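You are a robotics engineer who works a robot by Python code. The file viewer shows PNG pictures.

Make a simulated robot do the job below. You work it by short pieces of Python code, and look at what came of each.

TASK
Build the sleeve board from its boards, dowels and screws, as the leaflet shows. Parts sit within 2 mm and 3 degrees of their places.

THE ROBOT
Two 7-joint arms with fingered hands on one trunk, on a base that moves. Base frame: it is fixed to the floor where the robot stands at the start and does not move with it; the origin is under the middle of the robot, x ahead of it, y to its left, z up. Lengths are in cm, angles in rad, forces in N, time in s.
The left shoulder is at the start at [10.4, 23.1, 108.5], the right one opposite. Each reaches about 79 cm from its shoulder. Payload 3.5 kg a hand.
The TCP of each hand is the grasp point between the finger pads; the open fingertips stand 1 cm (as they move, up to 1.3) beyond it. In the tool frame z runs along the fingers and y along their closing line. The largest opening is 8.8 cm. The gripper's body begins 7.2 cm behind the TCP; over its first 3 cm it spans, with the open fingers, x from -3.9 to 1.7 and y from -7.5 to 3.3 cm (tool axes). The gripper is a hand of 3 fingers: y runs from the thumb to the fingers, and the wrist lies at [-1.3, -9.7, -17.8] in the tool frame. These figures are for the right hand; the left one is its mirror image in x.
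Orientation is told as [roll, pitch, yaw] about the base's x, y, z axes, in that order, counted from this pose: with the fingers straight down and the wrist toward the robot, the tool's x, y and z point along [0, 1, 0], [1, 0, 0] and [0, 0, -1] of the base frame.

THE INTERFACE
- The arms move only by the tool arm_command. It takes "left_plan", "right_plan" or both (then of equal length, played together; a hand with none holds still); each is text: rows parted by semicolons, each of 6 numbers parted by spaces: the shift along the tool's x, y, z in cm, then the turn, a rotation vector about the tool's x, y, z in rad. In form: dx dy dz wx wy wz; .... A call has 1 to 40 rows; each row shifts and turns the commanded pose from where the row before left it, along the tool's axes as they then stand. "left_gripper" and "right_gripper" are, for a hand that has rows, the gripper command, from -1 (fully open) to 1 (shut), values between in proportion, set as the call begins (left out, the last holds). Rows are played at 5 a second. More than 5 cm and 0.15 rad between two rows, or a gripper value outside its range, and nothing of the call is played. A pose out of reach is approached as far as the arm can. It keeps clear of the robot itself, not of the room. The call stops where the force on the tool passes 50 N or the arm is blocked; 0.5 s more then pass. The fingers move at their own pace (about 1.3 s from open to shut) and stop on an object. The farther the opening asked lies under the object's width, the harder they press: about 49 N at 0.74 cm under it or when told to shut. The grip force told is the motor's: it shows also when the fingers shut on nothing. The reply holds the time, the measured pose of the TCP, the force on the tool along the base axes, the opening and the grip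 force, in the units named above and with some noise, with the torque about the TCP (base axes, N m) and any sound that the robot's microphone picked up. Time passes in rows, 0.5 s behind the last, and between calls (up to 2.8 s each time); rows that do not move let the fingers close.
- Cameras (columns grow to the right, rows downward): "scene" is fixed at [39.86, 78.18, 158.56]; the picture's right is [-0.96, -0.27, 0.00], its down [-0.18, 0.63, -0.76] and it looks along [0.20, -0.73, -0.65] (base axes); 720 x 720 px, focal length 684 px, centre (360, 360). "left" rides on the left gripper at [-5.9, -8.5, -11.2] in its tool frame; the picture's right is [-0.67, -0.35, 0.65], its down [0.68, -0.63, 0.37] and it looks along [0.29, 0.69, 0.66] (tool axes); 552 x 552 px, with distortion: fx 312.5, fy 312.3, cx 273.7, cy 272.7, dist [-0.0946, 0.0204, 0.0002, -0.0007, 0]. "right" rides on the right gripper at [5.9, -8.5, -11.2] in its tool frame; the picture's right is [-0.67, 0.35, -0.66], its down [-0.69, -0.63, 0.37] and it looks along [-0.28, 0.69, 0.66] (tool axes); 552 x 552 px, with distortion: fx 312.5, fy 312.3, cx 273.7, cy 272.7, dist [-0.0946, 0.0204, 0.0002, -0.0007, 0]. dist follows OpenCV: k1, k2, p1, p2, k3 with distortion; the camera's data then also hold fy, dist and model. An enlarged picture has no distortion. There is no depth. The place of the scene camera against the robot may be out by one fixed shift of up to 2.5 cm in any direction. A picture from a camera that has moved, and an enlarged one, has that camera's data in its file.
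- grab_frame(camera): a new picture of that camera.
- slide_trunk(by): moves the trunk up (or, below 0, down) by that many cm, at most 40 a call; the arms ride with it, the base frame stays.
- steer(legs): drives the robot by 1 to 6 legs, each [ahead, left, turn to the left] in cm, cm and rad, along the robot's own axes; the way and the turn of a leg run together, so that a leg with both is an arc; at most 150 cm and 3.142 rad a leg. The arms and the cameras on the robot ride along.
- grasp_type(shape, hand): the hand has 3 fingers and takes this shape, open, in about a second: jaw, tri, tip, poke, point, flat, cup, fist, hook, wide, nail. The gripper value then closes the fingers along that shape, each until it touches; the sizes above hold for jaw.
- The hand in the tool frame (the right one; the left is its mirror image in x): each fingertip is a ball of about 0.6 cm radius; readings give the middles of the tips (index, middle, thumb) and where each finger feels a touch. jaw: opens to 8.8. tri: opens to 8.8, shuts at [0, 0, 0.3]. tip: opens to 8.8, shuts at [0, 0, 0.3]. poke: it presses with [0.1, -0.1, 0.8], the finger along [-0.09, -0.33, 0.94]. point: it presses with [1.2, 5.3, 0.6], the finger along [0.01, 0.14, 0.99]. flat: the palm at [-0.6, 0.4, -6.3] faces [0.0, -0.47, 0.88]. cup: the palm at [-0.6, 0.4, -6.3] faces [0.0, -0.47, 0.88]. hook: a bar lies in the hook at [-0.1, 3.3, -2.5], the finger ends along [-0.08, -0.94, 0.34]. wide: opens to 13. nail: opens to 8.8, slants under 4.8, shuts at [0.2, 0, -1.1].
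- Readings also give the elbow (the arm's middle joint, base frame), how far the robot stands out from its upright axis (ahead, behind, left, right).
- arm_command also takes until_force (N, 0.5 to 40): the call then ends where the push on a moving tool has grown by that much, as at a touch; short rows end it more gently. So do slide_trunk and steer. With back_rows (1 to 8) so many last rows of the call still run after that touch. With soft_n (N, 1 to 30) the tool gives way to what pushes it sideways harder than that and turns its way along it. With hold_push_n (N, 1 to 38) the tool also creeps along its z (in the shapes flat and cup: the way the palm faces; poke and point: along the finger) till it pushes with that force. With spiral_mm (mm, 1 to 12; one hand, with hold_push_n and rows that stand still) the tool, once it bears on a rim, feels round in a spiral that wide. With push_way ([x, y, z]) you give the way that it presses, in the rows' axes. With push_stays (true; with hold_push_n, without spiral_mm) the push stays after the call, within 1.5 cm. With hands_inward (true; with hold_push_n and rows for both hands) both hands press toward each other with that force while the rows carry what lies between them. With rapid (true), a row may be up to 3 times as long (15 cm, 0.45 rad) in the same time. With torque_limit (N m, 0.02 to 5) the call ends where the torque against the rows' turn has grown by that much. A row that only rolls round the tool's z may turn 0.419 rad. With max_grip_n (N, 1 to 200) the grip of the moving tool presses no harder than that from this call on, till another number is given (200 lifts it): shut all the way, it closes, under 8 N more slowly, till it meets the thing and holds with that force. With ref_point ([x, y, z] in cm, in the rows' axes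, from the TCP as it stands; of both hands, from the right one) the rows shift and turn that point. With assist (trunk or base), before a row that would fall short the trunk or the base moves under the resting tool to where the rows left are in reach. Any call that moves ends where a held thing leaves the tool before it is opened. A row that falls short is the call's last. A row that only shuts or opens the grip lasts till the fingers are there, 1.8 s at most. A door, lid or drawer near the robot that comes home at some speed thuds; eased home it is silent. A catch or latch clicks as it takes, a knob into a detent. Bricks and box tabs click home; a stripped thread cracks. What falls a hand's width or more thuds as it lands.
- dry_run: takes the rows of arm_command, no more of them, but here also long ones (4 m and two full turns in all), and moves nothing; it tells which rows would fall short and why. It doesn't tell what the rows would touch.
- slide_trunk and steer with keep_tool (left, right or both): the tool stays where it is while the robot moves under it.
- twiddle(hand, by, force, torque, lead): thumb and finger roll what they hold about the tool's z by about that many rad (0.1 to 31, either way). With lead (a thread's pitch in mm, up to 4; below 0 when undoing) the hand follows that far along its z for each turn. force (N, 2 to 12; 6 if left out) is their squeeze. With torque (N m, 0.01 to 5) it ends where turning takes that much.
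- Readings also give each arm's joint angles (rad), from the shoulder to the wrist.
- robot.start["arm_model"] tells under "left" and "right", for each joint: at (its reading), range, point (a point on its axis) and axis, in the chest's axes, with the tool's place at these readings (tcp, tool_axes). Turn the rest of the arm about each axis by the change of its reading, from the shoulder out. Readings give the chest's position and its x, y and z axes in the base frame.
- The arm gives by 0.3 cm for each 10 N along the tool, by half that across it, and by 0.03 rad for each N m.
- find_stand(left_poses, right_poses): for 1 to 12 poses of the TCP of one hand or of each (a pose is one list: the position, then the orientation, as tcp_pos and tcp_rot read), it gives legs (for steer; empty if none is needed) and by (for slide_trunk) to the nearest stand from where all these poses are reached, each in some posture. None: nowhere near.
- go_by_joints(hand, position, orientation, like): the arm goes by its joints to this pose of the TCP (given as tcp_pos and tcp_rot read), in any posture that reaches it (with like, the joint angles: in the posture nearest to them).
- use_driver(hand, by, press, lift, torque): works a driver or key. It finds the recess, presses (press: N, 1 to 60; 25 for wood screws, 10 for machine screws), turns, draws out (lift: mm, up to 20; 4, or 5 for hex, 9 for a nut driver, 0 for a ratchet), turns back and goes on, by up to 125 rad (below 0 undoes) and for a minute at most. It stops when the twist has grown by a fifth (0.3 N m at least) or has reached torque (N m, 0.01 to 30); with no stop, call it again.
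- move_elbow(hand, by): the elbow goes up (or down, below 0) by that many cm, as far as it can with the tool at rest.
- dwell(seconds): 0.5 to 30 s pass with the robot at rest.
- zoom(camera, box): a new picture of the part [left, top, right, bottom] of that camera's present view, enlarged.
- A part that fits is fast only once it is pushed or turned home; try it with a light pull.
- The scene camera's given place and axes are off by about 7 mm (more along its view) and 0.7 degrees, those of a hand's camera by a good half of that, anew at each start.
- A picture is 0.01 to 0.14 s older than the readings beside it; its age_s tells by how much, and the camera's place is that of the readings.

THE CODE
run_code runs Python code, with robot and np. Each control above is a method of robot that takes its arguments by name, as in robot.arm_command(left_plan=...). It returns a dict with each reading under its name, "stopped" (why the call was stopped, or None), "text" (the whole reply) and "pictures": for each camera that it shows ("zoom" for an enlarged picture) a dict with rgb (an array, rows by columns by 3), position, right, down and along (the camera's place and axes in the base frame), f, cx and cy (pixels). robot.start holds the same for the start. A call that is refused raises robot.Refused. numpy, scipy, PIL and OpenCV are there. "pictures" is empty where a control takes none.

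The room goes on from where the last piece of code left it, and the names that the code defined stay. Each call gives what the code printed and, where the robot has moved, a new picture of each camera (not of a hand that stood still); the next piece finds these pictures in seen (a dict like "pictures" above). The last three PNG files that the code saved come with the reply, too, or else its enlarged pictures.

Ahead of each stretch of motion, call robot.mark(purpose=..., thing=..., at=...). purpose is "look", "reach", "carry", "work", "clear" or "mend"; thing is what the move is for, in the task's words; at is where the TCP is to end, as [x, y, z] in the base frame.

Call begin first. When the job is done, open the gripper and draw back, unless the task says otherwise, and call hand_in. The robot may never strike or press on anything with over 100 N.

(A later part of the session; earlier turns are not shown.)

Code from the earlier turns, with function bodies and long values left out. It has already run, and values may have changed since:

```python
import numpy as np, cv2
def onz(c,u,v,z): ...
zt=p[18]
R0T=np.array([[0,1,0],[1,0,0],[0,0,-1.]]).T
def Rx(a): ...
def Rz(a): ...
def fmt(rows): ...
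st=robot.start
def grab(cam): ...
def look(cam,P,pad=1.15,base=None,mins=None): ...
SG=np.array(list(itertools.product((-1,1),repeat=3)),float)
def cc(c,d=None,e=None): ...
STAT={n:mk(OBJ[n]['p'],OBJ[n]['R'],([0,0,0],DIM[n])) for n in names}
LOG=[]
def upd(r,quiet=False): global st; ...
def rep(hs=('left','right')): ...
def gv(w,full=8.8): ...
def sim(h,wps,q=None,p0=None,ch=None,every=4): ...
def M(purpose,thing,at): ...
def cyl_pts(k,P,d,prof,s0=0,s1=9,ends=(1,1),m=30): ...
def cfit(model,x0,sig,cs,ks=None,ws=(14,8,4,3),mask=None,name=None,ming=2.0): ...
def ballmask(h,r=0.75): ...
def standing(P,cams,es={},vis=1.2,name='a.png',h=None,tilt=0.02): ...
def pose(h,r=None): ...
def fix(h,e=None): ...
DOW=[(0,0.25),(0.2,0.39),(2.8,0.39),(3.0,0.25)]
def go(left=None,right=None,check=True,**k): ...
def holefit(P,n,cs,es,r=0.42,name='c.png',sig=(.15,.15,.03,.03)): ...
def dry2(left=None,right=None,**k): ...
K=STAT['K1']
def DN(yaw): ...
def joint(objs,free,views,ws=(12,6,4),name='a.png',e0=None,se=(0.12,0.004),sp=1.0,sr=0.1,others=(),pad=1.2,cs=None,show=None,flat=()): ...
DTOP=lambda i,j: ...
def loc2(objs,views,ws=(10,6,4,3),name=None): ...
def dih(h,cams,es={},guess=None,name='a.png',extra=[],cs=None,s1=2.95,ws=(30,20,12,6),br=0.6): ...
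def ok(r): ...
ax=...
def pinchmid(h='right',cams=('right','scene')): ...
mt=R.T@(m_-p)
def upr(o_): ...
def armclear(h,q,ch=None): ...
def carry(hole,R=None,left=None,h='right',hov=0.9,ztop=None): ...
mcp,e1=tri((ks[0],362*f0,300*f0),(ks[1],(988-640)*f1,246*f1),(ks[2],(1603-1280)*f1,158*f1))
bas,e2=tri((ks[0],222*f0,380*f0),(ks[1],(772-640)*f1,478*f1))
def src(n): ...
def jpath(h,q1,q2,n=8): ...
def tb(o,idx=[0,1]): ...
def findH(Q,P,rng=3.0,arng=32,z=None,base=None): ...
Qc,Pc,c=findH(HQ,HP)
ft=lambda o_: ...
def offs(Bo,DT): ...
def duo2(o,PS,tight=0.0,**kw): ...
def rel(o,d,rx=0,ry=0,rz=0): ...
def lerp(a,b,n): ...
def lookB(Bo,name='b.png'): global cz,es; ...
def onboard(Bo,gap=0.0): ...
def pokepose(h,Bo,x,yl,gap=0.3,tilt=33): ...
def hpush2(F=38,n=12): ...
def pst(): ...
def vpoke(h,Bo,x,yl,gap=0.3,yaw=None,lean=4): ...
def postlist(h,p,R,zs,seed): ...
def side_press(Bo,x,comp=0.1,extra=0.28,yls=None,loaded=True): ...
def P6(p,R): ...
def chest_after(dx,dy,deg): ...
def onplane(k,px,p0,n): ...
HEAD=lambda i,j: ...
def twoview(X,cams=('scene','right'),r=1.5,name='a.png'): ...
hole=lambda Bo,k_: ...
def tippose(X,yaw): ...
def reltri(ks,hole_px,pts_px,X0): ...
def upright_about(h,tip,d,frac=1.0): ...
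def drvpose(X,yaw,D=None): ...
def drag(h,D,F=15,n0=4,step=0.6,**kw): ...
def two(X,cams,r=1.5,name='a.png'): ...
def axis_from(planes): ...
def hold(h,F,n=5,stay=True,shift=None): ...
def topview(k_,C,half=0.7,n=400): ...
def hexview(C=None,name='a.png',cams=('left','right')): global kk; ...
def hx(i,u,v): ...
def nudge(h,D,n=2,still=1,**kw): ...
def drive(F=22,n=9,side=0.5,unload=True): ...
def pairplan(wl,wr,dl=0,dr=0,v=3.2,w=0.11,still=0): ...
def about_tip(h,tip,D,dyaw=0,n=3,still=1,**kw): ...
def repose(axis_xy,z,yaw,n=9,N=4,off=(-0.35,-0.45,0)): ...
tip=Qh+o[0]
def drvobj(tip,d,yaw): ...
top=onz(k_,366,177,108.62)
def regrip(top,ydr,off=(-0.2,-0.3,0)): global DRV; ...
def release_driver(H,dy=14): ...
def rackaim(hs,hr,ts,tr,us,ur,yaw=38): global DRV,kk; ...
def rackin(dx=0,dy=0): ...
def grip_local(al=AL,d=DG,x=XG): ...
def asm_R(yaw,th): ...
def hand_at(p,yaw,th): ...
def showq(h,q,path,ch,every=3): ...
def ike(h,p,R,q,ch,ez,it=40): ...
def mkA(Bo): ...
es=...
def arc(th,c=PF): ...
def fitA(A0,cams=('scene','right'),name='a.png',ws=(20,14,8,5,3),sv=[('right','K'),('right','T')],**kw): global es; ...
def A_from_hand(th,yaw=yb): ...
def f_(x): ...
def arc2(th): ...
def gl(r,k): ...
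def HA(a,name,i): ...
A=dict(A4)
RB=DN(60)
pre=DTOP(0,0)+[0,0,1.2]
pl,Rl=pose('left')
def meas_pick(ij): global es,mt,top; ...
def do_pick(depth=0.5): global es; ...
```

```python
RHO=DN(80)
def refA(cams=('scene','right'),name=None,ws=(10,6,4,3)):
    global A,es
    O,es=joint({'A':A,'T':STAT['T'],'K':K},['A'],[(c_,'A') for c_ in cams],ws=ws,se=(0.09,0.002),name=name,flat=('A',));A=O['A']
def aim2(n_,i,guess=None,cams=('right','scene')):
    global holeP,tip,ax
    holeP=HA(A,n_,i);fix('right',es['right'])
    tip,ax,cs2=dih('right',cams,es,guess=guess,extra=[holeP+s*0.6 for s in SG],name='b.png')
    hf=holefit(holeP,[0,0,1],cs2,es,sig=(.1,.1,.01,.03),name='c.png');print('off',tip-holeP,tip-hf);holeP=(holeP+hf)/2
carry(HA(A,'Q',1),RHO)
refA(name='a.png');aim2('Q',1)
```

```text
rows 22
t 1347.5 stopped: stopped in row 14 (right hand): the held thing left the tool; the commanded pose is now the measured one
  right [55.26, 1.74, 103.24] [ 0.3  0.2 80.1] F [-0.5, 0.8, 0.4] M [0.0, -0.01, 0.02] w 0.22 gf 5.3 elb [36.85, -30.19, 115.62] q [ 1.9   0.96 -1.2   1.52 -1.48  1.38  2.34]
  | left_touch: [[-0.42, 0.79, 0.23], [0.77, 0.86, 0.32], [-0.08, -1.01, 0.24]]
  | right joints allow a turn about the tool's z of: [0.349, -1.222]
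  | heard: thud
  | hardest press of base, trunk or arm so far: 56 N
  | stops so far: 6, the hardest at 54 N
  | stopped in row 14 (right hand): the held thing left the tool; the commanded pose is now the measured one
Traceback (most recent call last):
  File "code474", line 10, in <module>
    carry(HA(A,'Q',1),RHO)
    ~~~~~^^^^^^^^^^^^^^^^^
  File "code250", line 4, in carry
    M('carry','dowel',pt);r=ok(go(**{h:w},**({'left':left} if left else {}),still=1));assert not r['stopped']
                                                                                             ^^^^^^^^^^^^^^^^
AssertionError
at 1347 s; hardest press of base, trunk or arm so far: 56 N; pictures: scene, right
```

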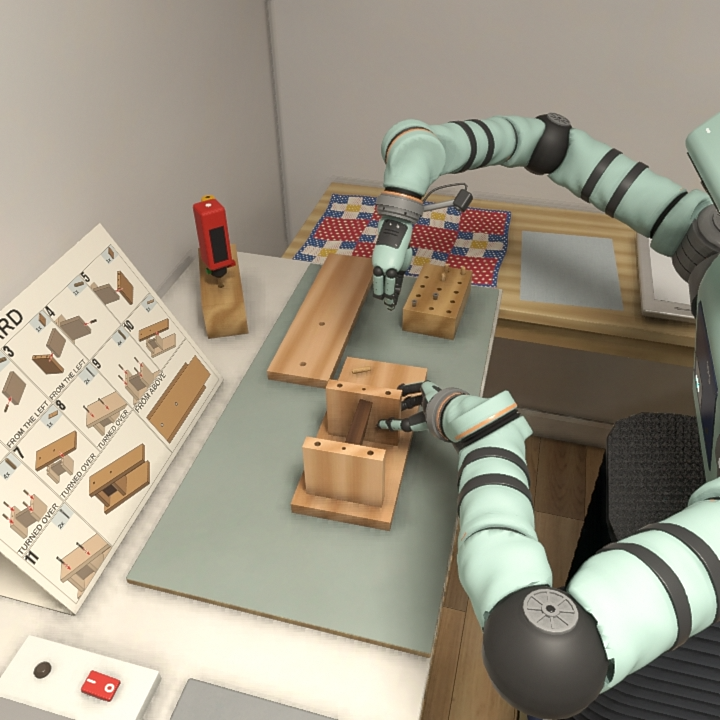

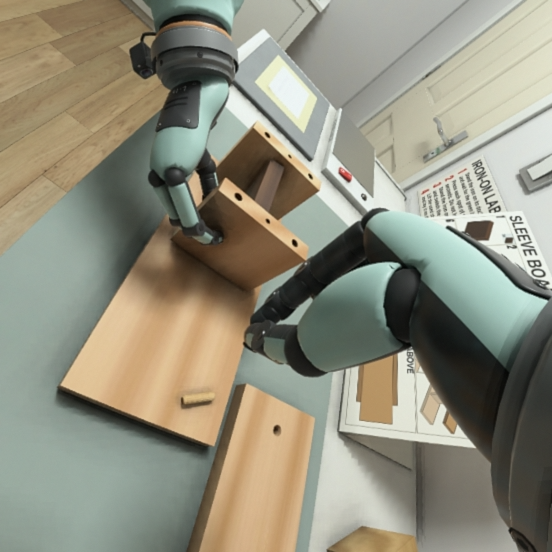

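```python
for i in range(95,218):
    r=LOG[i];f=lambda k:np.array(eval(gl(r,k)))
    if 100<=i<=125 or i>=190: print(i,gl(r,'clock'),f('right_tcp_pos').round(1),np.degrees(f('right_tcp_rot')).round(0),gl(r,'right_grip_width'),gl(r,'right_gripper_force'),gl(r,'right_shape'),str(r['stopped'])[-60:] if r['stopped'] else '')
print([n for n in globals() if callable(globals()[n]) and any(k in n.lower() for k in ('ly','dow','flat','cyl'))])
```

```text
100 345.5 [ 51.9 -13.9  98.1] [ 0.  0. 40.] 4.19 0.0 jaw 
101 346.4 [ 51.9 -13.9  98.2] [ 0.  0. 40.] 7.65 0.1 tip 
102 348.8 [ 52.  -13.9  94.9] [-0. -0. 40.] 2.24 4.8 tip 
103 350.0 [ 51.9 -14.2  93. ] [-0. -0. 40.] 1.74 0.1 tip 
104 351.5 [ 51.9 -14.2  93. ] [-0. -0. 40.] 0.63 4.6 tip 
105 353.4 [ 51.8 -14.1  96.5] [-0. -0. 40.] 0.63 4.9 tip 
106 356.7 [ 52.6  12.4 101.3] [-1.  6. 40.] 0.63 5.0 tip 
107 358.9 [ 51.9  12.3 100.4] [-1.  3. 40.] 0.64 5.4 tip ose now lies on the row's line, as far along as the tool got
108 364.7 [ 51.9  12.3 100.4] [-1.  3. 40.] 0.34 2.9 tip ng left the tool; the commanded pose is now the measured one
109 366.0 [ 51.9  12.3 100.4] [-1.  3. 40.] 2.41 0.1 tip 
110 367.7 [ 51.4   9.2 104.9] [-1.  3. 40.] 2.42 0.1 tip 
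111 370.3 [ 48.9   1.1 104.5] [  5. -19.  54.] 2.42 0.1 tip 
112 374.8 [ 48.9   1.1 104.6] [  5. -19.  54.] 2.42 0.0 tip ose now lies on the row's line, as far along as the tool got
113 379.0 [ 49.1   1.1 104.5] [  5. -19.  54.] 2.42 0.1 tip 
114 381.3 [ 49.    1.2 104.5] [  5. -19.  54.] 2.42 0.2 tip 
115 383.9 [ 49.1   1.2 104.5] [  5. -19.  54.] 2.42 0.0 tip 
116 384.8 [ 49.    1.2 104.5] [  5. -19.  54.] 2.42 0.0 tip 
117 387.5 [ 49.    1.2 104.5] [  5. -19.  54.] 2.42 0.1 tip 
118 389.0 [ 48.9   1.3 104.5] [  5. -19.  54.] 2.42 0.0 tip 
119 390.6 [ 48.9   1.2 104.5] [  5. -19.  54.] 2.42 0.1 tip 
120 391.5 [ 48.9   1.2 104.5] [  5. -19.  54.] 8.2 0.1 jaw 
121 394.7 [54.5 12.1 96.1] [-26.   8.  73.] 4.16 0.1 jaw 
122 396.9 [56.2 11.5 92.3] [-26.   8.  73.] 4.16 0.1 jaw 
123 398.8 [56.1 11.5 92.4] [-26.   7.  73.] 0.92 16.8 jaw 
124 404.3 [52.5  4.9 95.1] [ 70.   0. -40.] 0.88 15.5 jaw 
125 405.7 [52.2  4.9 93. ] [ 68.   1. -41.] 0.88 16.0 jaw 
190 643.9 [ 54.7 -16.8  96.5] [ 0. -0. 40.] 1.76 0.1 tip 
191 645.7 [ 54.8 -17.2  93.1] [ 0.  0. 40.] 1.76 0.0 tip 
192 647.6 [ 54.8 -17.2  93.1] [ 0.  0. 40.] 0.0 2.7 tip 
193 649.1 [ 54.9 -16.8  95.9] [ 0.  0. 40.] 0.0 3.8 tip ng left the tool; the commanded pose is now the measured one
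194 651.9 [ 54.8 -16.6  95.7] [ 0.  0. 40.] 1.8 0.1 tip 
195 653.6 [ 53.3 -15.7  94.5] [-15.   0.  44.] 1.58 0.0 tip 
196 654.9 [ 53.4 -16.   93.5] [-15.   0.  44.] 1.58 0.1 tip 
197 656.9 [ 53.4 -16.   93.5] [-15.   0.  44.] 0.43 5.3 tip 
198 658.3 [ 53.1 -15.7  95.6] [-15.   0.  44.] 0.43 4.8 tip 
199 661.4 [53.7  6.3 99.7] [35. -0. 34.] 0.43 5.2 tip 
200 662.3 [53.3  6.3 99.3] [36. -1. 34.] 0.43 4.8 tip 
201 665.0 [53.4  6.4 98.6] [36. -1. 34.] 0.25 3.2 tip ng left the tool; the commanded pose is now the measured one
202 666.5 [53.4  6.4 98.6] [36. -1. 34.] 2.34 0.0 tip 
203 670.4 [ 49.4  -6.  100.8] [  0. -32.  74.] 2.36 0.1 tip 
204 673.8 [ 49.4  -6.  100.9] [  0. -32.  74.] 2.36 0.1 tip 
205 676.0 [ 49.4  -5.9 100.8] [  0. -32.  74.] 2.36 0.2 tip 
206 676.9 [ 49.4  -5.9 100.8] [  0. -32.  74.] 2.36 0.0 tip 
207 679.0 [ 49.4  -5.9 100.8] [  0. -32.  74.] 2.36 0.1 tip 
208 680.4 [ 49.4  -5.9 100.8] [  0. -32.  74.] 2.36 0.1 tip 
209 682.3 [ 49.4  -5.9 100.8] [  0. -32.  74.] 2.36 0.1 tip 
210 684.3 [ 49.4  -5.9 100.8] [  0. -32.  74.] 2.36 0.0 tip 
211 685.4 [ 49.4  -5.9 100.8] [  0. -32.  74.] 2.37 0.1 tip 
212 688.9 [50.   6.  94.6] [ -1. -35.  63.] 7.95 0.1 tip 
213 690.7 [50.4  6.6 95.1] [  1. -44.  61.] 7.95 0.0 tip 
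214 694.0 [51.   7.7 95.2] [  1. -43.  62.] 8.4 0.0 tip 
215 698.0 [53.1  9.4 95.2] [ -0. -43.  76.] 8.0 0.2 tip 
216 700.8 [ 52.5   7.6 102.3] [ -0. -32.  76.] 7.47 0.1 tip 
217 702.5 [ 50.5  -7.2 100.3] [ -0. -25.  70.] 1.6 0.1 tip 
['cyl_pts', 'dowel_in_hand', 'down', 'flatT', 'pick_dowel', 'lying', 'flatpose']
at 1347 s; hardest press of base, trunk or arm so far: 56 N; pictures: none, as the robot has not moved
```

```python
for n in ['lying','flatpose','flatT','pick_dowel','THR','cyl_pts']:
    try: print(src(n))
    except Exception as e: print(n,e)
print(DOW)
for i in list(range(140,174)):
    r=LOG[i];f=lambda k:np.array(eval(gl(r,k)))
    print(i,gl(r,'clock'),f('right_tcp_pos').round(1),np.degrees(f('right_tcp_rot')).round(0),gl(r,'right_grip_width'),gl(r,'right_gripper_force'),gl(r,'right_shape'),str(r['stopped'])[-60:] if r['stopped'] else '')
refA(name='a.png')
c=cc(grab('right'),None,es['right']);e1,e2=onz(c,[182,401],zt+2.2),onz(c,[214,397],zt+2.2);print(e1,e2)
two((e1+e2)/2,['scene','right'],3,name='b.png');
```

```text
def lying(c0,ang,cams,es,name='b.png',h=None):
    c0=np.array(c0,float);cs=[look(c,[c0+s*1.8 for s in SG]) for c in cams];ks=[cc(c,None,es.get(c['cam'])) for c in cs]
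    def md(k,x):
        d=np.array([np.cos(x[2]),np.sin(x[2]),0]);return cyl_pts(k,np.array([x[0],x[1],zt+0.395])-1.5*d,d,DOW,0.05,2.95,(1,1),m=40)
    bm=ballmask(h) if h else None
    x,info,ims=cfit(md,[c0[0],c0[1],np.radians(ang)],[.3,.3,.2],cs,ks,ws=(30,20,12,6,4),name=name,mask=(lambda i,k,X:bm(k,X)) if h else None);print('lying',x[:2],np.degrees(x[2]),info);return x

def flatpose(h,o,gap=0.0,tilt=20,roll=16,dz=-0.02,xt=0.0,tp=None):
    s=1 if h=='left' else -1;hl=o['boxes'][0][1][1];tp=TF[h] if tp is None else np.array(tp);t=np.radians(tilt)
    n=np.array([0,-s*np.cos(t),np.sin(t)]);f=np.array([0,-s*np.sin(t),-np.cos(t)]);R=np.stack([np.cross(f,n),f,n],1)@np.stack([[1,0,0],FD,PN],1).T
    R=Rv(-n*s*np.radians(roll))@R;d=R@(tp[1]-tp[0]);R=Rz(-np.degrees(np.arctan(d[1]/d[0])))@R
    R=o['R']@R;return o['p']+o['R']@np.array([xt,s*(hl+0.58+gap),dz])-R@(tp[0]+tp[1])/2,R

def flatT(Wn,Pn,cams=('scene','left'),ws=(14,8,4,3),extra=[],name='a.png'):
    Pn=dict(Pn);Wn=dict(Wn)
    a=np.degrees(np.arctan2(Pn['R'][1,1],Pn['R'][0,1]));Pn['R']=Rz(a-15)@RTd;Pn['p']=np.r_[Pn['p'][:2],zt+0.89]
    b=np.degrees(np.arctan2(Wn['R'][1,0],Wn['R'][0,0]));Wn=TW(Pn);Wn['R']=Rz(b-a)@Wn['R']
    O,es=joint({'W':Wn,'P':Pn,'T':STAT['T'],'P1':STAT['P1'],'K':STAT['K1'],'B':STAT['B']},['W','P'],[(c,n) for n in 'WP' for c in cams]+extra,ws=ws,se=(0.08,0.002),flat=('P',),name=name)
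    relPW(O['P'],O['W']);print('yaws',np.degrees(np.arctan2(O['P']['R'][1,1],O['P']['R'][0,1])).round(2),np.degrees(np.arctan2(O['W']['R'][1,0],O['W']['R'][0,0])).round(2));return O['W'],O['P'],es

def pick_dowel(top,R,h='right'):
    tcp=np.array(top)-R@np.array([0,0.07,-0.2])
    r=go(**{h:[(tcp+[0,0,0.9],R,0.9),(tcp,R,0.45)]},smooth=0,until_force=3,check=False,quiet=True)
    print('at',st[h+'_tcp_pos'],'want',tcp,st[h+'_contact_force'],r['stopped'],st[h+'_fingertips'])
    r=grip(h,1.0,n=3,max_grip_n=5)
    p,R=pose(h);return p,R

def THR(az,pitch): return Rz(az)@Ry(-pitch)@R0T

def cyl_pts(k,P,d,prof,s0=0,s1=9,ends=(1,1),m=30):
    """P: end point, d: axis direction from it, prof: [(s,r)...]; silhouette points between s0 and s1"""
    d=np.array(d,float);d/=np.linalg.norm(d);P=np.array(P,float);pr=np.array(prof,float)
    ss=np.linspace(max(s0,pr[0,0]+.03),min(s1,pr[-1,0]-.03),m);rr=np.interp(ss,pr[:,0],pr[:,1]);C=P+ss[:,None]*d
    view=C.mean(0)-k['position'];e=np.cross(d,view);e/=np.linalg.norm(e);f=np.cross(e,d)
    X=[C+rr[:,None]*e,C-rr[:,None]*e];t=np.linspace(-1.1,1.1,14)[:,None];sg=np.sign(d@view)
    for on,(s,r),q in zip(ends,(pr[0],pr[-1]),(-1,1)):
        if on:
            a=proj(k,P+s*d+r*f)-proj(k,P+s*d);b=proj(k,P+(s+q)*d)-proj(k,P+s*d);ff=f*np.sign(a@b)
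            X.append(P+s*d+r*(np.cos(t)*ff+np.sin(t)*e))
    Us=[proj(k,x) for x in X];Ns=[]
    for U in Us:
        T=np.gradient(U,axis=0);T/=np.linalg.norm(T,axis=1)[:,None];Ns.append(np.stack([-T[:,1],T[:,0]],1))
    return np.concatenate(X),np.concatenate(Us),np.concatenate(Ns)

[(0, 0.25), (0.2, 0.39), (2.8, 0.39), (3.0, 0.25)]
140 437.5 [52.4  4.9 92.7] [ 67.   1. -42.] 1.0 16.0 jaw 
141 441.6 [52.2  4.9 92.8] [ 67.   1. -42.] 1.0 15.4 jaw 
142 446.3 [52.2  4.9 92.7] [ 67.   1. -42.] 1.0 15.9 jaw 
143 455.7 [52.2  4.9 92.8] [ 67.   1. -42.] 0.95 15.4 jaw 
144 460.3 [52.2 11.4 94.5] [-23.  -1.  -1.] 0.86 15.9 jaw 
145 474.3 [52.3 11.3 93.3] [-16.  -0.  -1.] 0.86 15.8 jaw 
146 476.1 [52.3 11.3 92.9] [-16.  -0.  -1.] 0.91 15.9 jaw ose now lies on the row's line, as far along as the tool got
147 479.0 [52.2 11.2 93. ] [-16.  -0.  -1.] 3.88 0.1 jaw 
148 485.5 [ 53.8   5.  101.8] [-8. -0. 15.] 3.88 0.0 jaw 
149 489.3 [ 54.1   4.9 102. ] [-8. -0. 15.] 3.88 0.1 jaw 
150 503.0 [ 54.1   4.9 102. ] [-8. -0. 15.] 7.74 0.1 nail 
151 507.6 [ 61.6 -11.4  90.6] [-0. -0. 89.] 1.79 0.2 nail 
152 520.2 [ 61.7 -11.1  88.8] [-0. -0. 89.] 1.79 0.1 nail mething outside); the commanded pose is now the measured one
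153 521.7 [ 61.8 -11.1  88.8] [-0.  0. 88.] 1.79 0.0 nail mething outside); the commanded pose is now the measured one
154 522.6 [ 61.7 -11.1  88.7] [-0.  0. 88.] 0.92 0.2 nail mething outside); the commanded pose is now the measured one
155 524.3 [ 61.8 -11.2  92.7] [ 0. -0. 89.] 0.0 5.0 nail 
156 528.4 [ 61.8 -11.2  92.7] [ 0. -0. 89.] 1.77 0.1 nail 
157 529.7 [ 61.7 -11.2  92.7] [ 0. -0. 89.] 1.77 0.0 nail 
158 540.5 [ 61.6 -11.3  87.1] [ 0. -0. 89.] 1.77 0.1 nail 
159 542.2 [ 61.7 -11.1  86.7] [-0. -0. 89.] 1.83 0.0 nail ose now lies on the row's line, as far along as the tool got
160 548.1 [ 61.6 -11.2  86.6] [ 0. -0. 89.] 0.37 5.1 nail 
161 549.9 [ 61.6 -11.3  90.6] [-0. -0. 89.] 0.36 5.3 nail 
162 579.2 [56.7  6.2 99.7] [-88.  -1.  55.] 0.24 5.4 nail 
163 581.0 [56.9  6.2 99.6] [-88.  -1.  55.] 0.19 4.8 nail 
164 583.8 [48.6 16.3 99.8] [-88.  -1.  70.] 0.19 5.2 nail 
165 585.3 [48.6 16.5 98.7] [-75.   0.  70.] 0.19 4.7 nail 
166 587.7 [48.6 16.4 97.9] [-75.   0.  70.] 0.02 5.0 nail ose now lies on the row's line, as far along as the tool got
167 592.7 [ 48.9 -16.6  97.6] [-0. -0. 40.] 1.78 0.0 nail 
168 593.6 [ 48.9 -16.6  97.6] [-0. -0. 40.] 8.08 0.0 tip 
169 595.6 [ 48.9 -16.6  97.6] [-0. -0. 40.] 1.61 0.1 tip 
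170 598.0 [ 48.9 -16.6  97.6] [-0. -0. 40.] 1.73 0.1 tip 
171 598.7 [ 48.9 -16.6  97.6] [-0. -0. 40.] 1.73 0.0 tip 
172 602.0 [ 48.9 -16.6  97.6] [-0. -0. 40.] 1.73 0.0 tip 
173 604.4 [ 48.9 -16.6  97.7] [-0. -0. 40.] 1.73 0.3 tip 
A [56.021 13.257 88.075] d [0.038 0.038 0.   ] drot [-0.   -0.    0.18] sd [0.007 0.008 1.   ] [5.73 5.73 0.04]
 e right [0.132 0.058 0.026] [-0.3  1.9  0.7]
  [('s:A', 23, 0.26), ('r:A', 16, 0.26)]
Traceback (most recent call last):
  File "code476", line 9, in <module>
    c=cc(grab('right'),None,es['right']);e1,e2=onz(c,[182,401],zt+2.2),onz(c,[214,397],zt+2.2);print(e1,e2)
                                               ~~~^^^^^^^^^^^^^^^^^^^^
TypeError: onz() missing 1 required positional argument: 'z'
at 1347 s; hardest press of base, trunk or arm so far: 56 N; pictures: a.png
```

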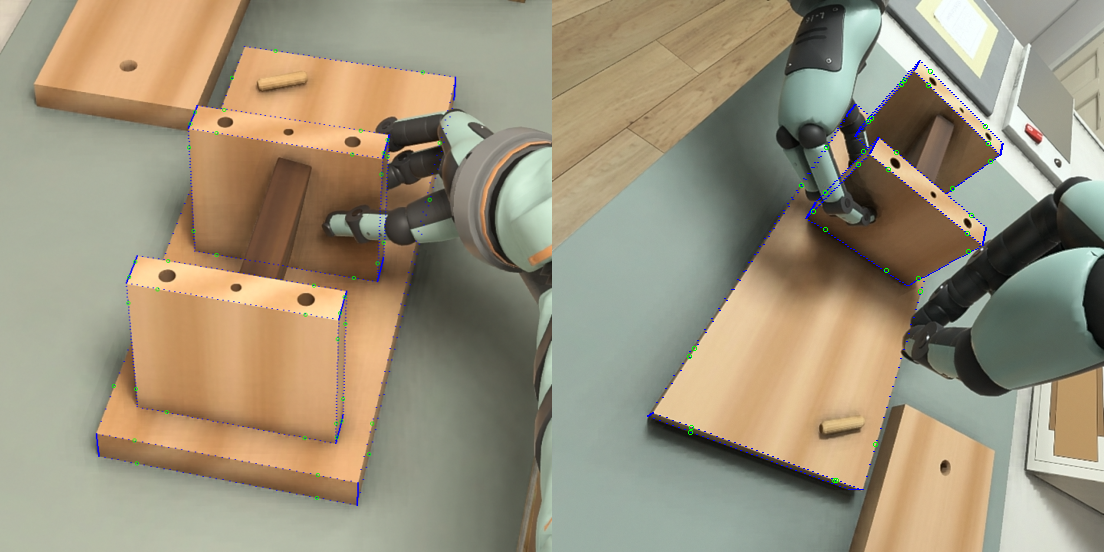

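```python
for i in list(range(0,22))+list(range(34,46)):
    r=LOG[i];f=lambda k:np.array(eval(gl(r,k)))
    try: print(i,gl(r,'clock'),f('right_tcp_pos').round(1),np.degrees(f('right_tcp_rot')).round(0),gl(r,'right_grip_width'),gl(r,'right_gripper_force'),gl(r,'right_shape'),gl(r,'right_fingertips'),str(r['stopped'])[-60:] if r['stopped'] else '')
    except Exception as e: pass
for i in range(150,167): print(i,gl(LOG[i],'right_fingertips'),gl(LOG[i],'right_touch'),gl(LOG[i],'right_contact_force'))
c=cc(grab('right'),None,es['right']);e1,e2=onz(c,182,401,zt+2.2),onz(c,214,397,zt+2.2);print(e1,e2)
def lying2(c0,ang,cams,es,z=zt+1.8,name='b.png',h=None):
    c0=np.array(c0,float);cs=[look(c,[c0+s*1.8 for s in SG]) for c in cams];ks=[cc(c,None,es.get(c['cam'])) for c in cs]
    def md(k,x):
        d=np.array([np.cos(x[2]),np.sin(x[2]),0]);return cyl_pts(k,np.array([x[0],x[1],z+0.395])-1.5*d,d,DOW,0.05,2.95,(1,1),m=40)
    bm=ballmask(h) if h else None
    x,info,ims=cfit(md,[c0[0],c0[1],np.radians(ang)],[.3,.3,.2],cs,ks,ws=(30,20,12,6,4),name=name,mask=(lambda i,k,X:bm(k,X)) if h else None);print('lying',x[:2],np.degrees(x[2]),info);return x
LD=lying2((e1+e2)/2,np.degrees(np.arctan2(*(e2-e1)[1::-1])),['right','scene'],es)
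```

```text
0 3.1 [ 48.3 -14.2  97.2] [-0.  0. 20.] 2.13 0.1 jaw [[0.49, 1.71, 0.3], [-0.89, 1.69, 0.31], [-0.06, -1.71, 0.29]] 
1 5.8 [ 48.  -13.9  93.4] [-0. -0. 20.] 2.15 0.1 jaw [[0.49, 1.71, 0.3], [-0.95, 1.6, 0.33], [-0.06, -1.71, 0.29]] ose now lies on the row's line, as far along as the tool got
2 8.0 [ 48.1 -14.   92.7] [-0. -0. 20.] 1.33 0.0 jaw [[0.54, 1.23, 0.41], [-0.92, 1.06, 0.32], [-0.01, -1.43, 0.22]] 
3 11.4 [ 48.6 -13.7  93. ] [-0. -0. 20.] 0.11 10.8 jaw [[0.49, 0.08, 0.21], [-0.98, 0.56, 0.35], [0.11, -0.4, 0.12]] 
4 13.3 [ 48.5 -13.9  94. ] [-0. -0. 20.] 0.0 15.0 jaw [[0.22, -0.23, 0.19], [-0.89, 0.24, 0.14], [-0.14, 0.0, 0.08]] 
5 19.0 [ 48.3 -13.8  96.5] [-0. -0. 20.] 0.0 19.9 jaw [[0.41, -0.23, 0.21], [-0.89, 0.24, 0.14], [-0.06, 0.14, 0.0]] 
6 19.9 [ 48.3 -13.8  96.5] [-0. -0. 20.] 7.93 0.2 tip [[0.19, 4.39, 0.4], [-0.76, -0.3, -3.61], [-0.13, -4.36, 0.23]] 
7 45.2 [ 49.1 -14.   94.4] [-0. -0. 20.] 1.35 0.0 tip [[0.03, 1.37, 0.37], [-0.63, -0.34, -3.97], [0.0, -1.48, 0.28]] 
8 46.5 [ 48.9 -13.9  93. ] [-0. -0. 20.] 1.46 0.2 tip [[0.02, 1.46, 0.32], [-0.63, -0.34, -3.97], [0.0, -1.48, 0.28]] 
9 48.1 [ 48.9 -13.9  93. ] [-0. -0. 20.] 0.24 11.7 tip [[0.1, 0.85, 0.32], [-0.7, -0.33, -4.49], [-0.12, -0.69, 0.19]] 
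10 51.0 [ 50.8  -5.6 101.2] [ 0.  0. 26.] 0.0 9.7 tip [[0.15, 0.42, 0.4], [-0.67, -0.26, -4.04], [-0.31, -0.38, 0.26]] ng left the tool; the commanded pose is now the measured one
11 52.9 [ 49.  -19.8  98.8] [-0.  0. 38.] 1.8 0.0 tip [[-0.02, 1.44, 0.31], [-0.67, -0.26, -4.04], [-0.01, -1.5, 0.24]] 
12 54.2 [ 49.  -20.   94.6] [ 0. -0. 30.] 1.8 0.1 tip [[-0.02, 1.44, 0.31], [-0.67, -0.26, -4.04], [-0.01, -1.5, 0.24]] 
13 55.5 [ 48.7 -19.8  93. ] [ 0. -0. 30.] 1.8 0.1 tip [[-0.02, 1.44, 0.31], [-0.67, -0.26, -4.04], [-0.01, -1.5, 0.24]] 
14 56.8 [ 48.7 -19.8  93. ] [ 0. -0. 30.] 0.3 5.1 tip [[0.08, 0.66, 0.39], [-0.73, -0.38, -4.32], [-0.03, -0.82, 0.18]] 
15 59.0 [ 48.7 -19.9  96. ] [ 0. -0. 30.] 0.31 4.8 tip [[0.1, 0.76, 0.29], [-0.67, -0.3, -4.69], [-0.08, -0.91, 0.36]] 
16 66.8 [55.2 14.  99.3] [-0.  0. 30.] 0.32 5.3 tip [[0.09, 0.71, 0.38], [-0.71, -0.27, -4.83], [-0.08, -0.91, 0.36]] 
17 70.2 [55.1 14.1 97.2] [-0.  0. 30.] 0.33 4.9 tip [[0.15, 0.5, 0.29], [-0.72, -0.3, -4.69], [0.1, -0.78, 0.11]] ose now lies on the row's line, as far along as the tool got
18 74.6 [ 55.   14.4 100.3] [-0.  0. 30.] 1.94 0.0 tip [[0.01, 1.48, 0.24], [-0.79, -0.28, -3.91], [-0.07, -1.48, 0.23]] 
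19 76.5 [ 55.3  14.3 100.1] [-0.  0. 30.] 0.0 20.1 tip [[0.36, -0.93, -0.21], [-0.65, -0.18, -4.43], [-0.44, 0.57, -0.1]] 
20 85.4 [ 55.2  14.  100.6] [  6. -20.  24.] 0.7 0.1 tip [[0.13, 0.92, 0.31], [-0.81, -0.28, -4.07], [0.01, -0.88, 0.23]] 
21 87.0 [ 55.2  14.  100.6] [  5. -19.  24.] 0.0 0.1 poke [[0.06, 0.7, 0.42], [-0.8, -0.32, -3.52], [1.0, 0.26, -3.13]] 
34 113.4 [ 54.    9.8 102. ] [-0. -6. 11.] 0.0 0.0 poke [[0.2, -0.15, 0.19], [-0.83, -0.25, -3.94], [0.52, -0.35, -3.42]] 
35 114.4 [ 54.    9.8 102. ] [-0. -6. 11.] 12.3 0.1 wide [[0.41, 6.89, -0.97], [-0.88, 6.53, -0.85], [-0.02, -6.66, -0.85]] 
36 116.2 [ 54.    9.8 102. ] [-0. -6. 11.] 12.88 0.0 wide [[0.5, 7.04, -1.18], [-0.86, 7.04, -1.1], [0.03, -7.1, -1.33]] 
37 123.1 [50.8  1.6 91.8] [-0.  0.  0.] 11.87 0.2 wide [[0.52, 6.31, -0.65], [-0.94, 6.49, -0.49], [0.07, -6.39, -0.68]] 
38 148.0 [51.   1.4 88.1] [-0.  0.  0.] 11.87 0.0 wide [[0.52, 6.31, -0.65], [-0.94, 6.49, -0.49], [0.07, -6.39, -0.68]] 
39 149.9 [51.1  1.4 88.3] [-0.  0.  0.] 9.57 25.1 wide [[0.47, 5.24, 0.1], [-0.9, 5.22, 0.19], [0.01, -5.59, -0.2]] 
40 166.4 [51.   1.5 88.3] [-0.  1.  0.] 11.7 0.0 wide [[0.48, 6.32, -0.62], [-0.89, 6.43, -0.55], [0.0, -6.65, -0.71]] 
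41 188.7 [ 59.2 -57.8  86.9] [  0.  -0. -63.] 8.98 0.1 wide [[0.51, 5.16, 0.12], [-0.87, 5.18, 0.37], [0.0, -5.3, 0.02]] 
42 194.6 [ 59.6 -58.4  81.5] [  0.  -0. -62.] 8.98 0.0 wide [[0.51, 5.16, 0.12], [-0.87, 5.18, 0.37], [0.0, -5.3, 0.02]] 
43 196.6 [ 59.6 -58.4  81.4] [  0.  -0. -62.] 6.79 10.3 wide [[0.51, 3.67, 0.38], [-0.89, 3.8, 0.24], [-0.02, -4.02, 0.35]] 
44 204.3 [53.8 15.1 89.8] [0. 0. 0.] 6.52 10.0 wide [[0.51, 3.67, 0.38], [-0.89, 3.8, 0.24], [0.15, -4.04, 0.21]] 
45 209.2 [53.8 15.1 88.6] [0. 0. 0.] 6.52 9.7 wide [[0.51, 3.67, 0.38], [-0.89, 3.8, 0.24], [0.15, -4.04, 0.21]] 
150 [[0.07, 4.98, 0.13], [-0.8, -0.24, -3.66], [0.02, -4.91, 0.14]] None [-0.1, 0.0, -0.1]
151 [[0.18, 1.4, -1.03], [-0.71, -0.27, -3.98], [0.17, -1.64, -1.25]] None [0.4, 0.5, -0.1]
152 [[0.18, 1.4, -1.03], [-0.71, -0.27, -3.98], [0.17, -1.64, -1.25]] None [-0.5, 0.1, 0.6]
153 [[0.18, 1.4, -1.03], [-0.71, -0.27, -3.98], [0.17, -1.64, -1.25]] None [-1.9, 2.2, -8.5]
154 [[0.34, 0.87, -0.94], [-0.71, -0.27, -3.98], [0.28, -1.19, -1.18]] None [0.6, -0.9, -0.7]
155 [[0.31, 0.17, -1.11], [-0.68, -0.19, -4.69], [0.07, -0.61, -1.2]] None [-0.1, -0.1, 0.0]
156 [[0.15, 1.53, -1.0], [-0.67, -0.29, -4.02], [0.26, -1.53, -1.14]] None [-0.1, -0.1, 0.0]
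157 [[0.15, 1.53, -1.0], [-0.67, -0.29, -4.02], [0.14, -1.62, -1.13]] None [-0.2, 0.3, -0.1]
158 [[0.15, 1.53, -1.0], [-0.67, -0.29, -4.02], [0.14, -1.62, -1.13]] None [-0.5, 0.4, 0.0]
159 [[0.15, 1.55, -1.1], [-0.67, -0.29, -4.02], [0.14, -1.62, -1.13]] [[0.57, 1.21, -0.5], -, [-0.09, -1.24, -0.51]] [-0.5, -0.1, 1.9]
160 [[0.32, 0.62, -1.02], [-0.7, -0.12, -4.78], [0.19, -1.07, -1.2]] [[0.36, 0.26, -0.81], -, [0.2, -0.57, -1.04]] [-0.9, 0.2, 2.5]
161 [[0.32, 0.62, -1.02], [-0.7, -0.12, -4.78], [0.19, -1.07, -1.2]] [[0.17, 0.16, -0.69], -, [0.26, -0.51, -0.9]] [1.0, 0.2, -0.6]
162 [[0.4, 0.4, -1.04], [-0.7, -0.12, -4.78], [0.17, -0.85, -1.18]] [[0.18, 0.18, -0.59], -, [0.29, -0.42, -0.8]] [0.2, 0.2, 0.0]
163 [[0.3, 0.35, -1.09], [-0.7, -0.12, -4.78], [0.17, -0.85, -1.18]] [[0.23, 0.17, -0.56], -, [0.08, -0.49, -0.63]] [-0.7, 0.3, 0.4]
164 [[0.3, 0.35, -1.09], [-0.7, -0.12, -4.78], [0.25, -0.98, -1.23]] [[0.2, 0.27, -0.54], -, [0.12, -0.48, -0.7]] [-0.3, 0.7, 0.7]
165 [[0.3, 0.35, -1.09], [-0.7, -0.12, -4.78], [0.25, -0.98, -1.23]] [[0.16, 0.23, -0.53], -, [0.03, -0.56, -0.73]] [0.5, 0.0, 0.3]
166 [[0.46, 0.22, -1.04], [-0.7, -0.12, -4.78], [0.21, -0.71, -1.22]] None [-1.1, 0.2, -0.8]
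[58.611  0.587 89.375] [61.261  2.047 89.375]
lying [59.881  1.377] 30.42967638429131 [(73, 108), (36, 108)]
at 1347 s; hardest press of base, trunk or arm so far: 56 N; pictures: b.png
```

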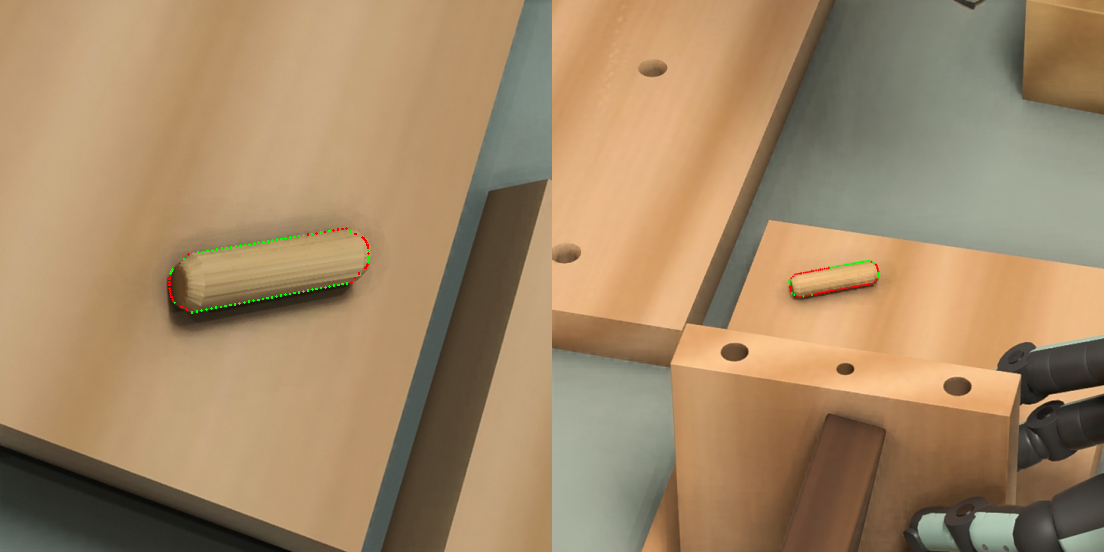

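```python
RN=DN(np.degrees(LD[2])+90);print(RN)
def LV(yaw,roll=90): return Rz(yaw)@Rx(roll)@R0T
pk=np.r_[LD[:2],zt+1.8]+RN[:,0]*0.55
for yw in (0,20,40):
    for rl in (90,):
        hp=HA(A,'P',1);wp=[(pk,RN),(pk+[0,0,5],RN),(hp+[0,-4,6],LV(yw,rl)),(hp+[0,0,2],LV(yw,rl))]
        print('yaw',yw,dry2(right=wp)[:200]);q=sim('right',wp,every=5);print(armclear('right',q))
```

```text
[[-0.862 -0.506  0.   ]
 [-0.506  0.862  0.   ]
 [ 0.     0.    -1.   ]]
yaw 0 every row is in reach
right fingertips at the last pose, as now bent (base frame): [[59.7, 14.9, 100.1], [59.1, 9.8, 99.3], [58.8, 14.8, 100.0]]
0 [ 55.8   1.8 101. ] q [ 1.85  0.92 -1.21  1.46 -1.44  1.4   2.14] elb [ 38. -29. 114.] wr [ 57.  -8. 119.] err 0.000
5 [59.4  1.1 90.2] q [ 1.77  0.63 -1.36  0.91 -1.39  1.77  1.1 ] elb [ 41. -22. 109.] wr [ 65.  -7. 108.] err 0.000
10 [59.4  3.1 96. ] q [ 1.74  0.62 -1.22  0.78 -1.2   1.8   1.4 ] elb [ 41. -22. 108.] wr [ 67. -10. 110.] err 0.000
15 [59.3  5.5 98.6] q [ 1.54  0.71 -1.01  1.02 -0.93  1.38  2.04] elb [ 40. -26. 104.] wr [ 65. -13. 106.] err 0.000
20 [ 59.3   8.  101.1] q [ 1.33  0.82 -0.9   1.43 -0.72  0.68  2.75] elb [ 37. -31. 100.] wr [ 59. -12. 103.] err 0.000
25 [ 59.3  10.4 103.7] q [ 1.38  0.91 -1.08  1.81  0.05 -0.22  2.97] elb [ 36. -33. 102.] wr [ 50.  -8. 102.] err 0.000
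27 [ 59.3  14.7 100. ] q [ 1.29  0.73 -1.04  1.75  0.03 -0.35  2.95] elb [ 37. -29.  97.] wr [50. -3. 99.] err 0.000
(np.float64(10.5), np.float64(6.0))
yaw 20 every row is in reach
right fingertips at the last pose, as now bent (base frame): [[59.6, 15.1, 100.1], [60.8, 10.1, 99.3], [58.8, 14.7, 100.0]]
0 [ 55.8   1.8 101. ] q [ 1.85  0.92 -1.21  1.46 -1.44  1.4   2.13] elb [ 38. -29. 114.] wr [ 57.  -8. 119.] err 0.000
5 [59.4  1.1 90.4] q [ 1.77  0.63 -1.36  0.91 -1.39  1.77  1.1 ] elb [ 41. -22. 109.] wr [ 65.  -7. 108.] err 0.000
10 [59.4  3.3 96.3] q [ 1.79  0.53 -1.29  0.6  -1.23  1.97  1.3 ] elb [ 41. -19. 109.] wr [ 68.  -9. 110.] err 0.000
15 [59.3  6.  99.1] q [ 1.63  0.6  -1.08  0.77 -0.97  1.64  1.96] elb [ 41. -22. 105.] wr [ 67. -11. 106.] err 0.000
20 [ 59.3   8.7 102. ] q [ 1.42  0.74 -0.94  1.22 -0.71  0.97  2.73] elb [ 39. -28. 101.] wr [ 62. -11. 103.] err 0.000
25 [ 59.3  14.7 100. ] q [ 1.42  0.73 -1.14  1.46 -0.17  0.32  2.93] elb [ 38. -28. 100.] wr [56. -5. 99.] err 0.000
(np.float64(11.5), np.float64(6.5))
yaw 40 right hand would fall short: row 13, 14, 16 (row 13: the arm is stretched; short by 0.7 cm and 0.122 rad; another posture of the arm reaches the last pose; with assist the robot looks for a place from
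0 [ 55.8   1.8 101.1] q [ 1.85  0.92 -1.21  1.46 -1.45  1.4   2.14] elb [ 38. -29. 114.] wr [ 57.  -8. 119.] err 0.000
5 [59.4  1.1 89.8] q [ 1.76  0.62 -1.36  0.91 -1.39  1.76  1.1 ] elb [ 41. -22. 109.] wr [ 65.  -7. 108.] err 0.000
10 [59.4  3.4 96.4] q [ 1.87  0.33 -1.45  0.21 -1.35  2.31  0.97] elb [ 41. -12. 109.] wr [ 69.  -8. 110.] err 0.000
15 [59.3  6.3 99.4] q [ 1.79  0.39 -1.33  0.31 -1.    2.1   1.64] elb [ 41. -11. 107.] wr [ 69.  -9. 107.] err 0.031
20 [ 59.3   9.2 102.4] q [ 1.76  0.25 -1.17  0.06 -0.87  2.03  2.14] elb [ 41. -11. 106.] wr [ 69.  -9. 103.] err 0.076
24 [ 59.3  14.7 100. ] q [ 1.68  0.13 -0.68  0.06 -1.13  1.74  2.46] elb [ 40.  -9. 104.] wr [68. -4. 98.] err 0.127
(np.float64(10.8), np.float64(10.1))
at 1347 s; hardest press of base, trunk or arm so far: 56 N; pictures: scene
```

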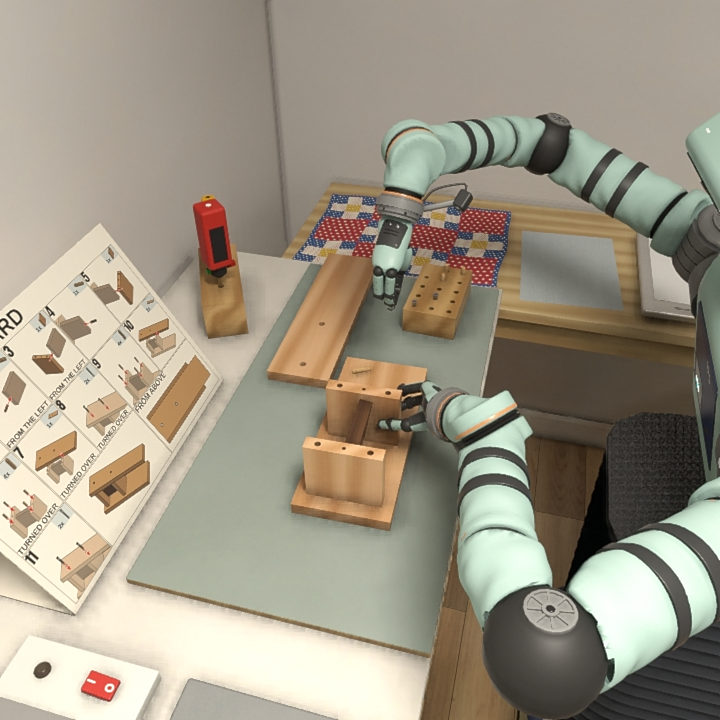

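```python
pk=np.r_[LD[:2],zt+1.8]-RN[:,0]*0.55
for yw in (150,160,170):
    hp=HA(A,'P',1);wp=[(pk,RN),(pk+[0,0,5],RN),(hp+[0,-4,6],LV(yw,-90)),(hp+[0,0,2],LV(yw,-90))]
    print('yaw',yw,dry2(right=wp)[:200]);q=sim('right',wp,every=5);print(armclear('right',q))
```

```text
yaw 150 every row is in reach
right fingertips at the last pose, as now bent (base frame): [[59.1, 15.2, 99.9], [57.1, 10.4, 100.7], [59.8, 14.6, 100.0]]
0 [ 56.    1.9 101.1] q [ 1.85  0.92 -1.21  1.45 -1.45  1.4   2.13] elb [ 38. -29. 114.] wr [ 57.  -8. 119.] err 0.000
5 [60.4  1.7 89.8] q [ 1.78  0.57 -1.37  0.8  -1.4   1.8   1.04] elb [ 41. -20. 109.] wr [ 66.  -6. 108.] err 0.000
10 [60.   4.3 96.9] q [ 1.7   0.78 -1.12  1.21 -1.3   1.46  1.06] elb [ 40. -27. 109.] wr [ 62.  -9. 113.] err 0.000
15 [ 59.6   7.6 100.6] q [ 1.45  0.81 -0.84  1.44 -1.18  1.13  0.72] elb [ 38. -30. 103.] wr [ 58. -10. 110.] err 0.000
20 [ 59.3  11.9 102.7] q [ 1.27  0.6  -0.63  1.39 -1.07  1.1   0.11] elb [ 38. -26.  96.] wr [ 59.  -8. 104.] err 0.000
21 [ 59.3  14.7 100. ] q [ 1.26  0.52 -0.67  1.34 -1.08  1.07  0.07] elb [ 38. -24.  95.] wr [ 59.  -6. 101.] err 0.000
(np.float64(8.3), np.float64(4.8))
yaw 160 every row is in reach
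right fingertips at the last pose, as now bent (base frame): [[59.1, 15.1, 99.8], [57.9, 10.1, 100.6], [59.9, 14.7, 99.9]]
0 [ 56.    1.9 101. ] q [ 1.85  0.92 -1.21  1.45 -1.44  1.4   2.13] elb [ 38. -29. 114.] wr [ 57.  -8. 119.] err 0.000
5 [60.4  1.7 90.3] q [ 1.79  0.57 -1.37  0.8  -1.4   1.81  1.04] elb [ 41. -20. 109.] wr [ 66.  -6. 108.] err 0.000
10 [60.   4.3 97. ] q [ 1.7   0.76 -1.12  1.16 -1.28  1.52  0.96] elb [ 40. -26. 109.] wr [ 63.  -9. 112.] err 0.000
15 [ 59.6   7.6 100.6] q [ 1.48  0.76 -0.85  1.3  -1.12  1.32  0.52] elb [ 39. -28. 103.] wr [ 61. -11. 109.] err 0.000
20 [ 59.3  11.9 102.8] q [ 1.37  0.56 -0.68  1.16 -1.02  1.41 -0.13] elb [ 39. -24.  98.] wr [ 62.  -8. 104.] err 0.000
21 [ 59.3  14.7 100. ] q [ 1.36  0.48 -0.71  1.1  -1.04  1.39 -0.18] elb [ 39. -22.  97.] wr [ 62.  -5. 101.] err 0.000
(np.float64(10.0), np.float64(5.7))
yaw 170 every row is in reach
right fingertips at the last pose, as now bent (base frame): [[59.0, 15.0, 99.8], [58.7, 9.9, 100.6], [59.8, 14.8, 100.0]]
0 [ 55.9   1.9 101.1] q [ 1.85  0.92 -1.21  1.45 -1.45  1.4   2.14] elb [ 38. -29. 114.] wr [ 57.  -8. 119.] err 0.000
5 [60.4  1.7 89.7] q [ 1.78  0.57 -1.37  0.8  -1.4   1.8   1.04] elb [ 41. -20. 109.] wr [ 66.  -6. 108.] err 0.000
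10 [60.1  4.1 96.7] q [ 1.72  0.72 -1.15  1.07 -1.27  1.61  0.89] elb [ 40. -25. 109.] wr [ 64.  -9. 112.] err 0.000
15 [ 59.7   7.2 100.1] q [ 1.54  0.72 -0.91  1.15 -1.11  1.51  0.42] elb [ 40. -26. 104.] wr [ 63. -11. 109.] err 0.000
20 [ 59.3  10.3 103.6] q [ 1.49  0.55 -0.78  0.94 -1.03  1.73 -0.29] elb [ 40. -22. 101.] wr [ 65.  -9. 106.] err 0.000
22 [ 59.3  14.7 100. ] q [ 1.5   0.4  -0.81  0.78 -1.05  1.76 -0.46] elb [ 40. -18. 100.] wr [ 66.  -5. 101.] err 0.000
(np.float64(13.0), np.float64(7.7))
at 1347 s; hardest press of base, trunk or arm so far: 56 N; pictures: scene
```

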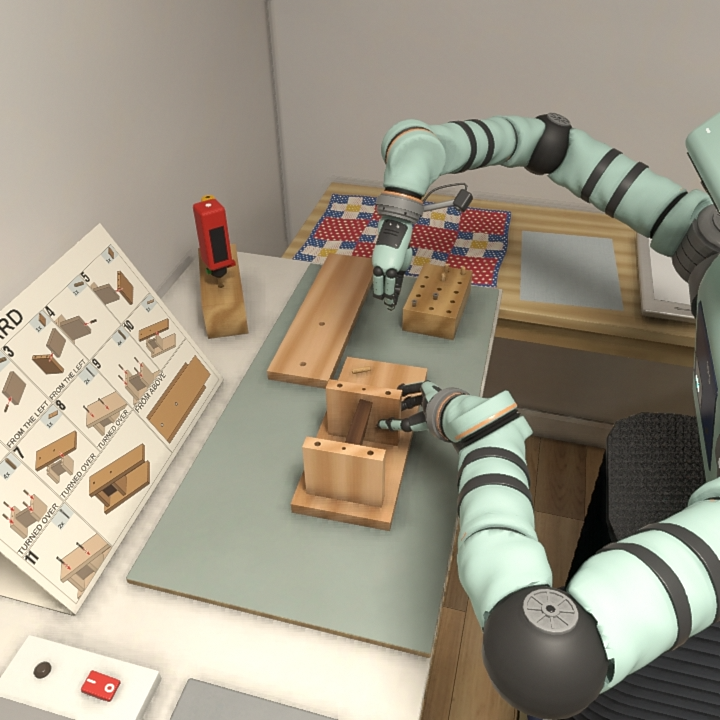

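```python
pk=np.r_[LD[:2],zt+1.8]-RN[:,0]*0.5;hv=pk-RN@np.array([0.16,-0.05,0])+[0,0,0.8]
M('mend','dowel',hv)
r=upd(robot.grasp_type(shape='nail',hand='right'),True)
r=ok(go(right=[(hv+[0,0,2.5],RN),(hv,RN,1.2)],rg=gv(1.8,8.2),still=1,max_grip_n=32));print(st['right_fingertips'])
refA();p,R=fix('right',es['right']);LD=lying2(np.r_[LD[:2],zt+2.2],np.degrees(LD[2]),['right','scene'],es,h='right')
print('dowel centre in tool',R.T@(np.r_[LD[:2],zt+2.2]-p))
```

```text
rows 11
t 1351.7 stopped: None
  right [60.46, 1.89, 89.81] [  0.2   0.1 120.4] F [0.2, -0.2, -0.4] M [0.0, -0.01, -0.02] w 1.89 gf 0.1 elb [40.99, -20.6, 108.59] q [ 1.78  0.57 -1.36  0.83 -1.4   1.79  1.06]
  | left_touch: [[-0.54, 0.8, 0.3], [0.9, 0.79, 0.38], [-0.13, -1.05, 0.21]]
  | right joints allow a turn about the tool's z of: [1.047, -0.175]
  | hardest press of base, trunk or arm so far: 56 N
  | stops so far: 6, the hardest at 54 N
[[0.2, 1.55, -1.01], [-0.75, -0.3, -3.87], [0.24, -1.55, -1.27]]
A [56.023 13.268 88.075] d [0.002 0.011 0.   ] drot [-0.    0.    0.01] sd [0.007 0.008 1.   ] [5.73 5.73 0.04]
 e right [0.016 0.126 0.062] [-0.9  0.5  0.7]
  [('s:A', 24, 0.27), ('r:A', 10, 0.21)]
est right [60.504  1.842 89.846] [ -0.03  -0.02 120.34] read [60.46, 1.89, 89.81]
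lying [59.847  1.425] 30.16994085145498 [(66, 108), (14, 108)]
dowel centre in tool [ 0.778 -0.027  0.47 ]
at 1352 s; hardest press of base, trunk or arm so far: 56 N; pictures: scene, right, b.png
```

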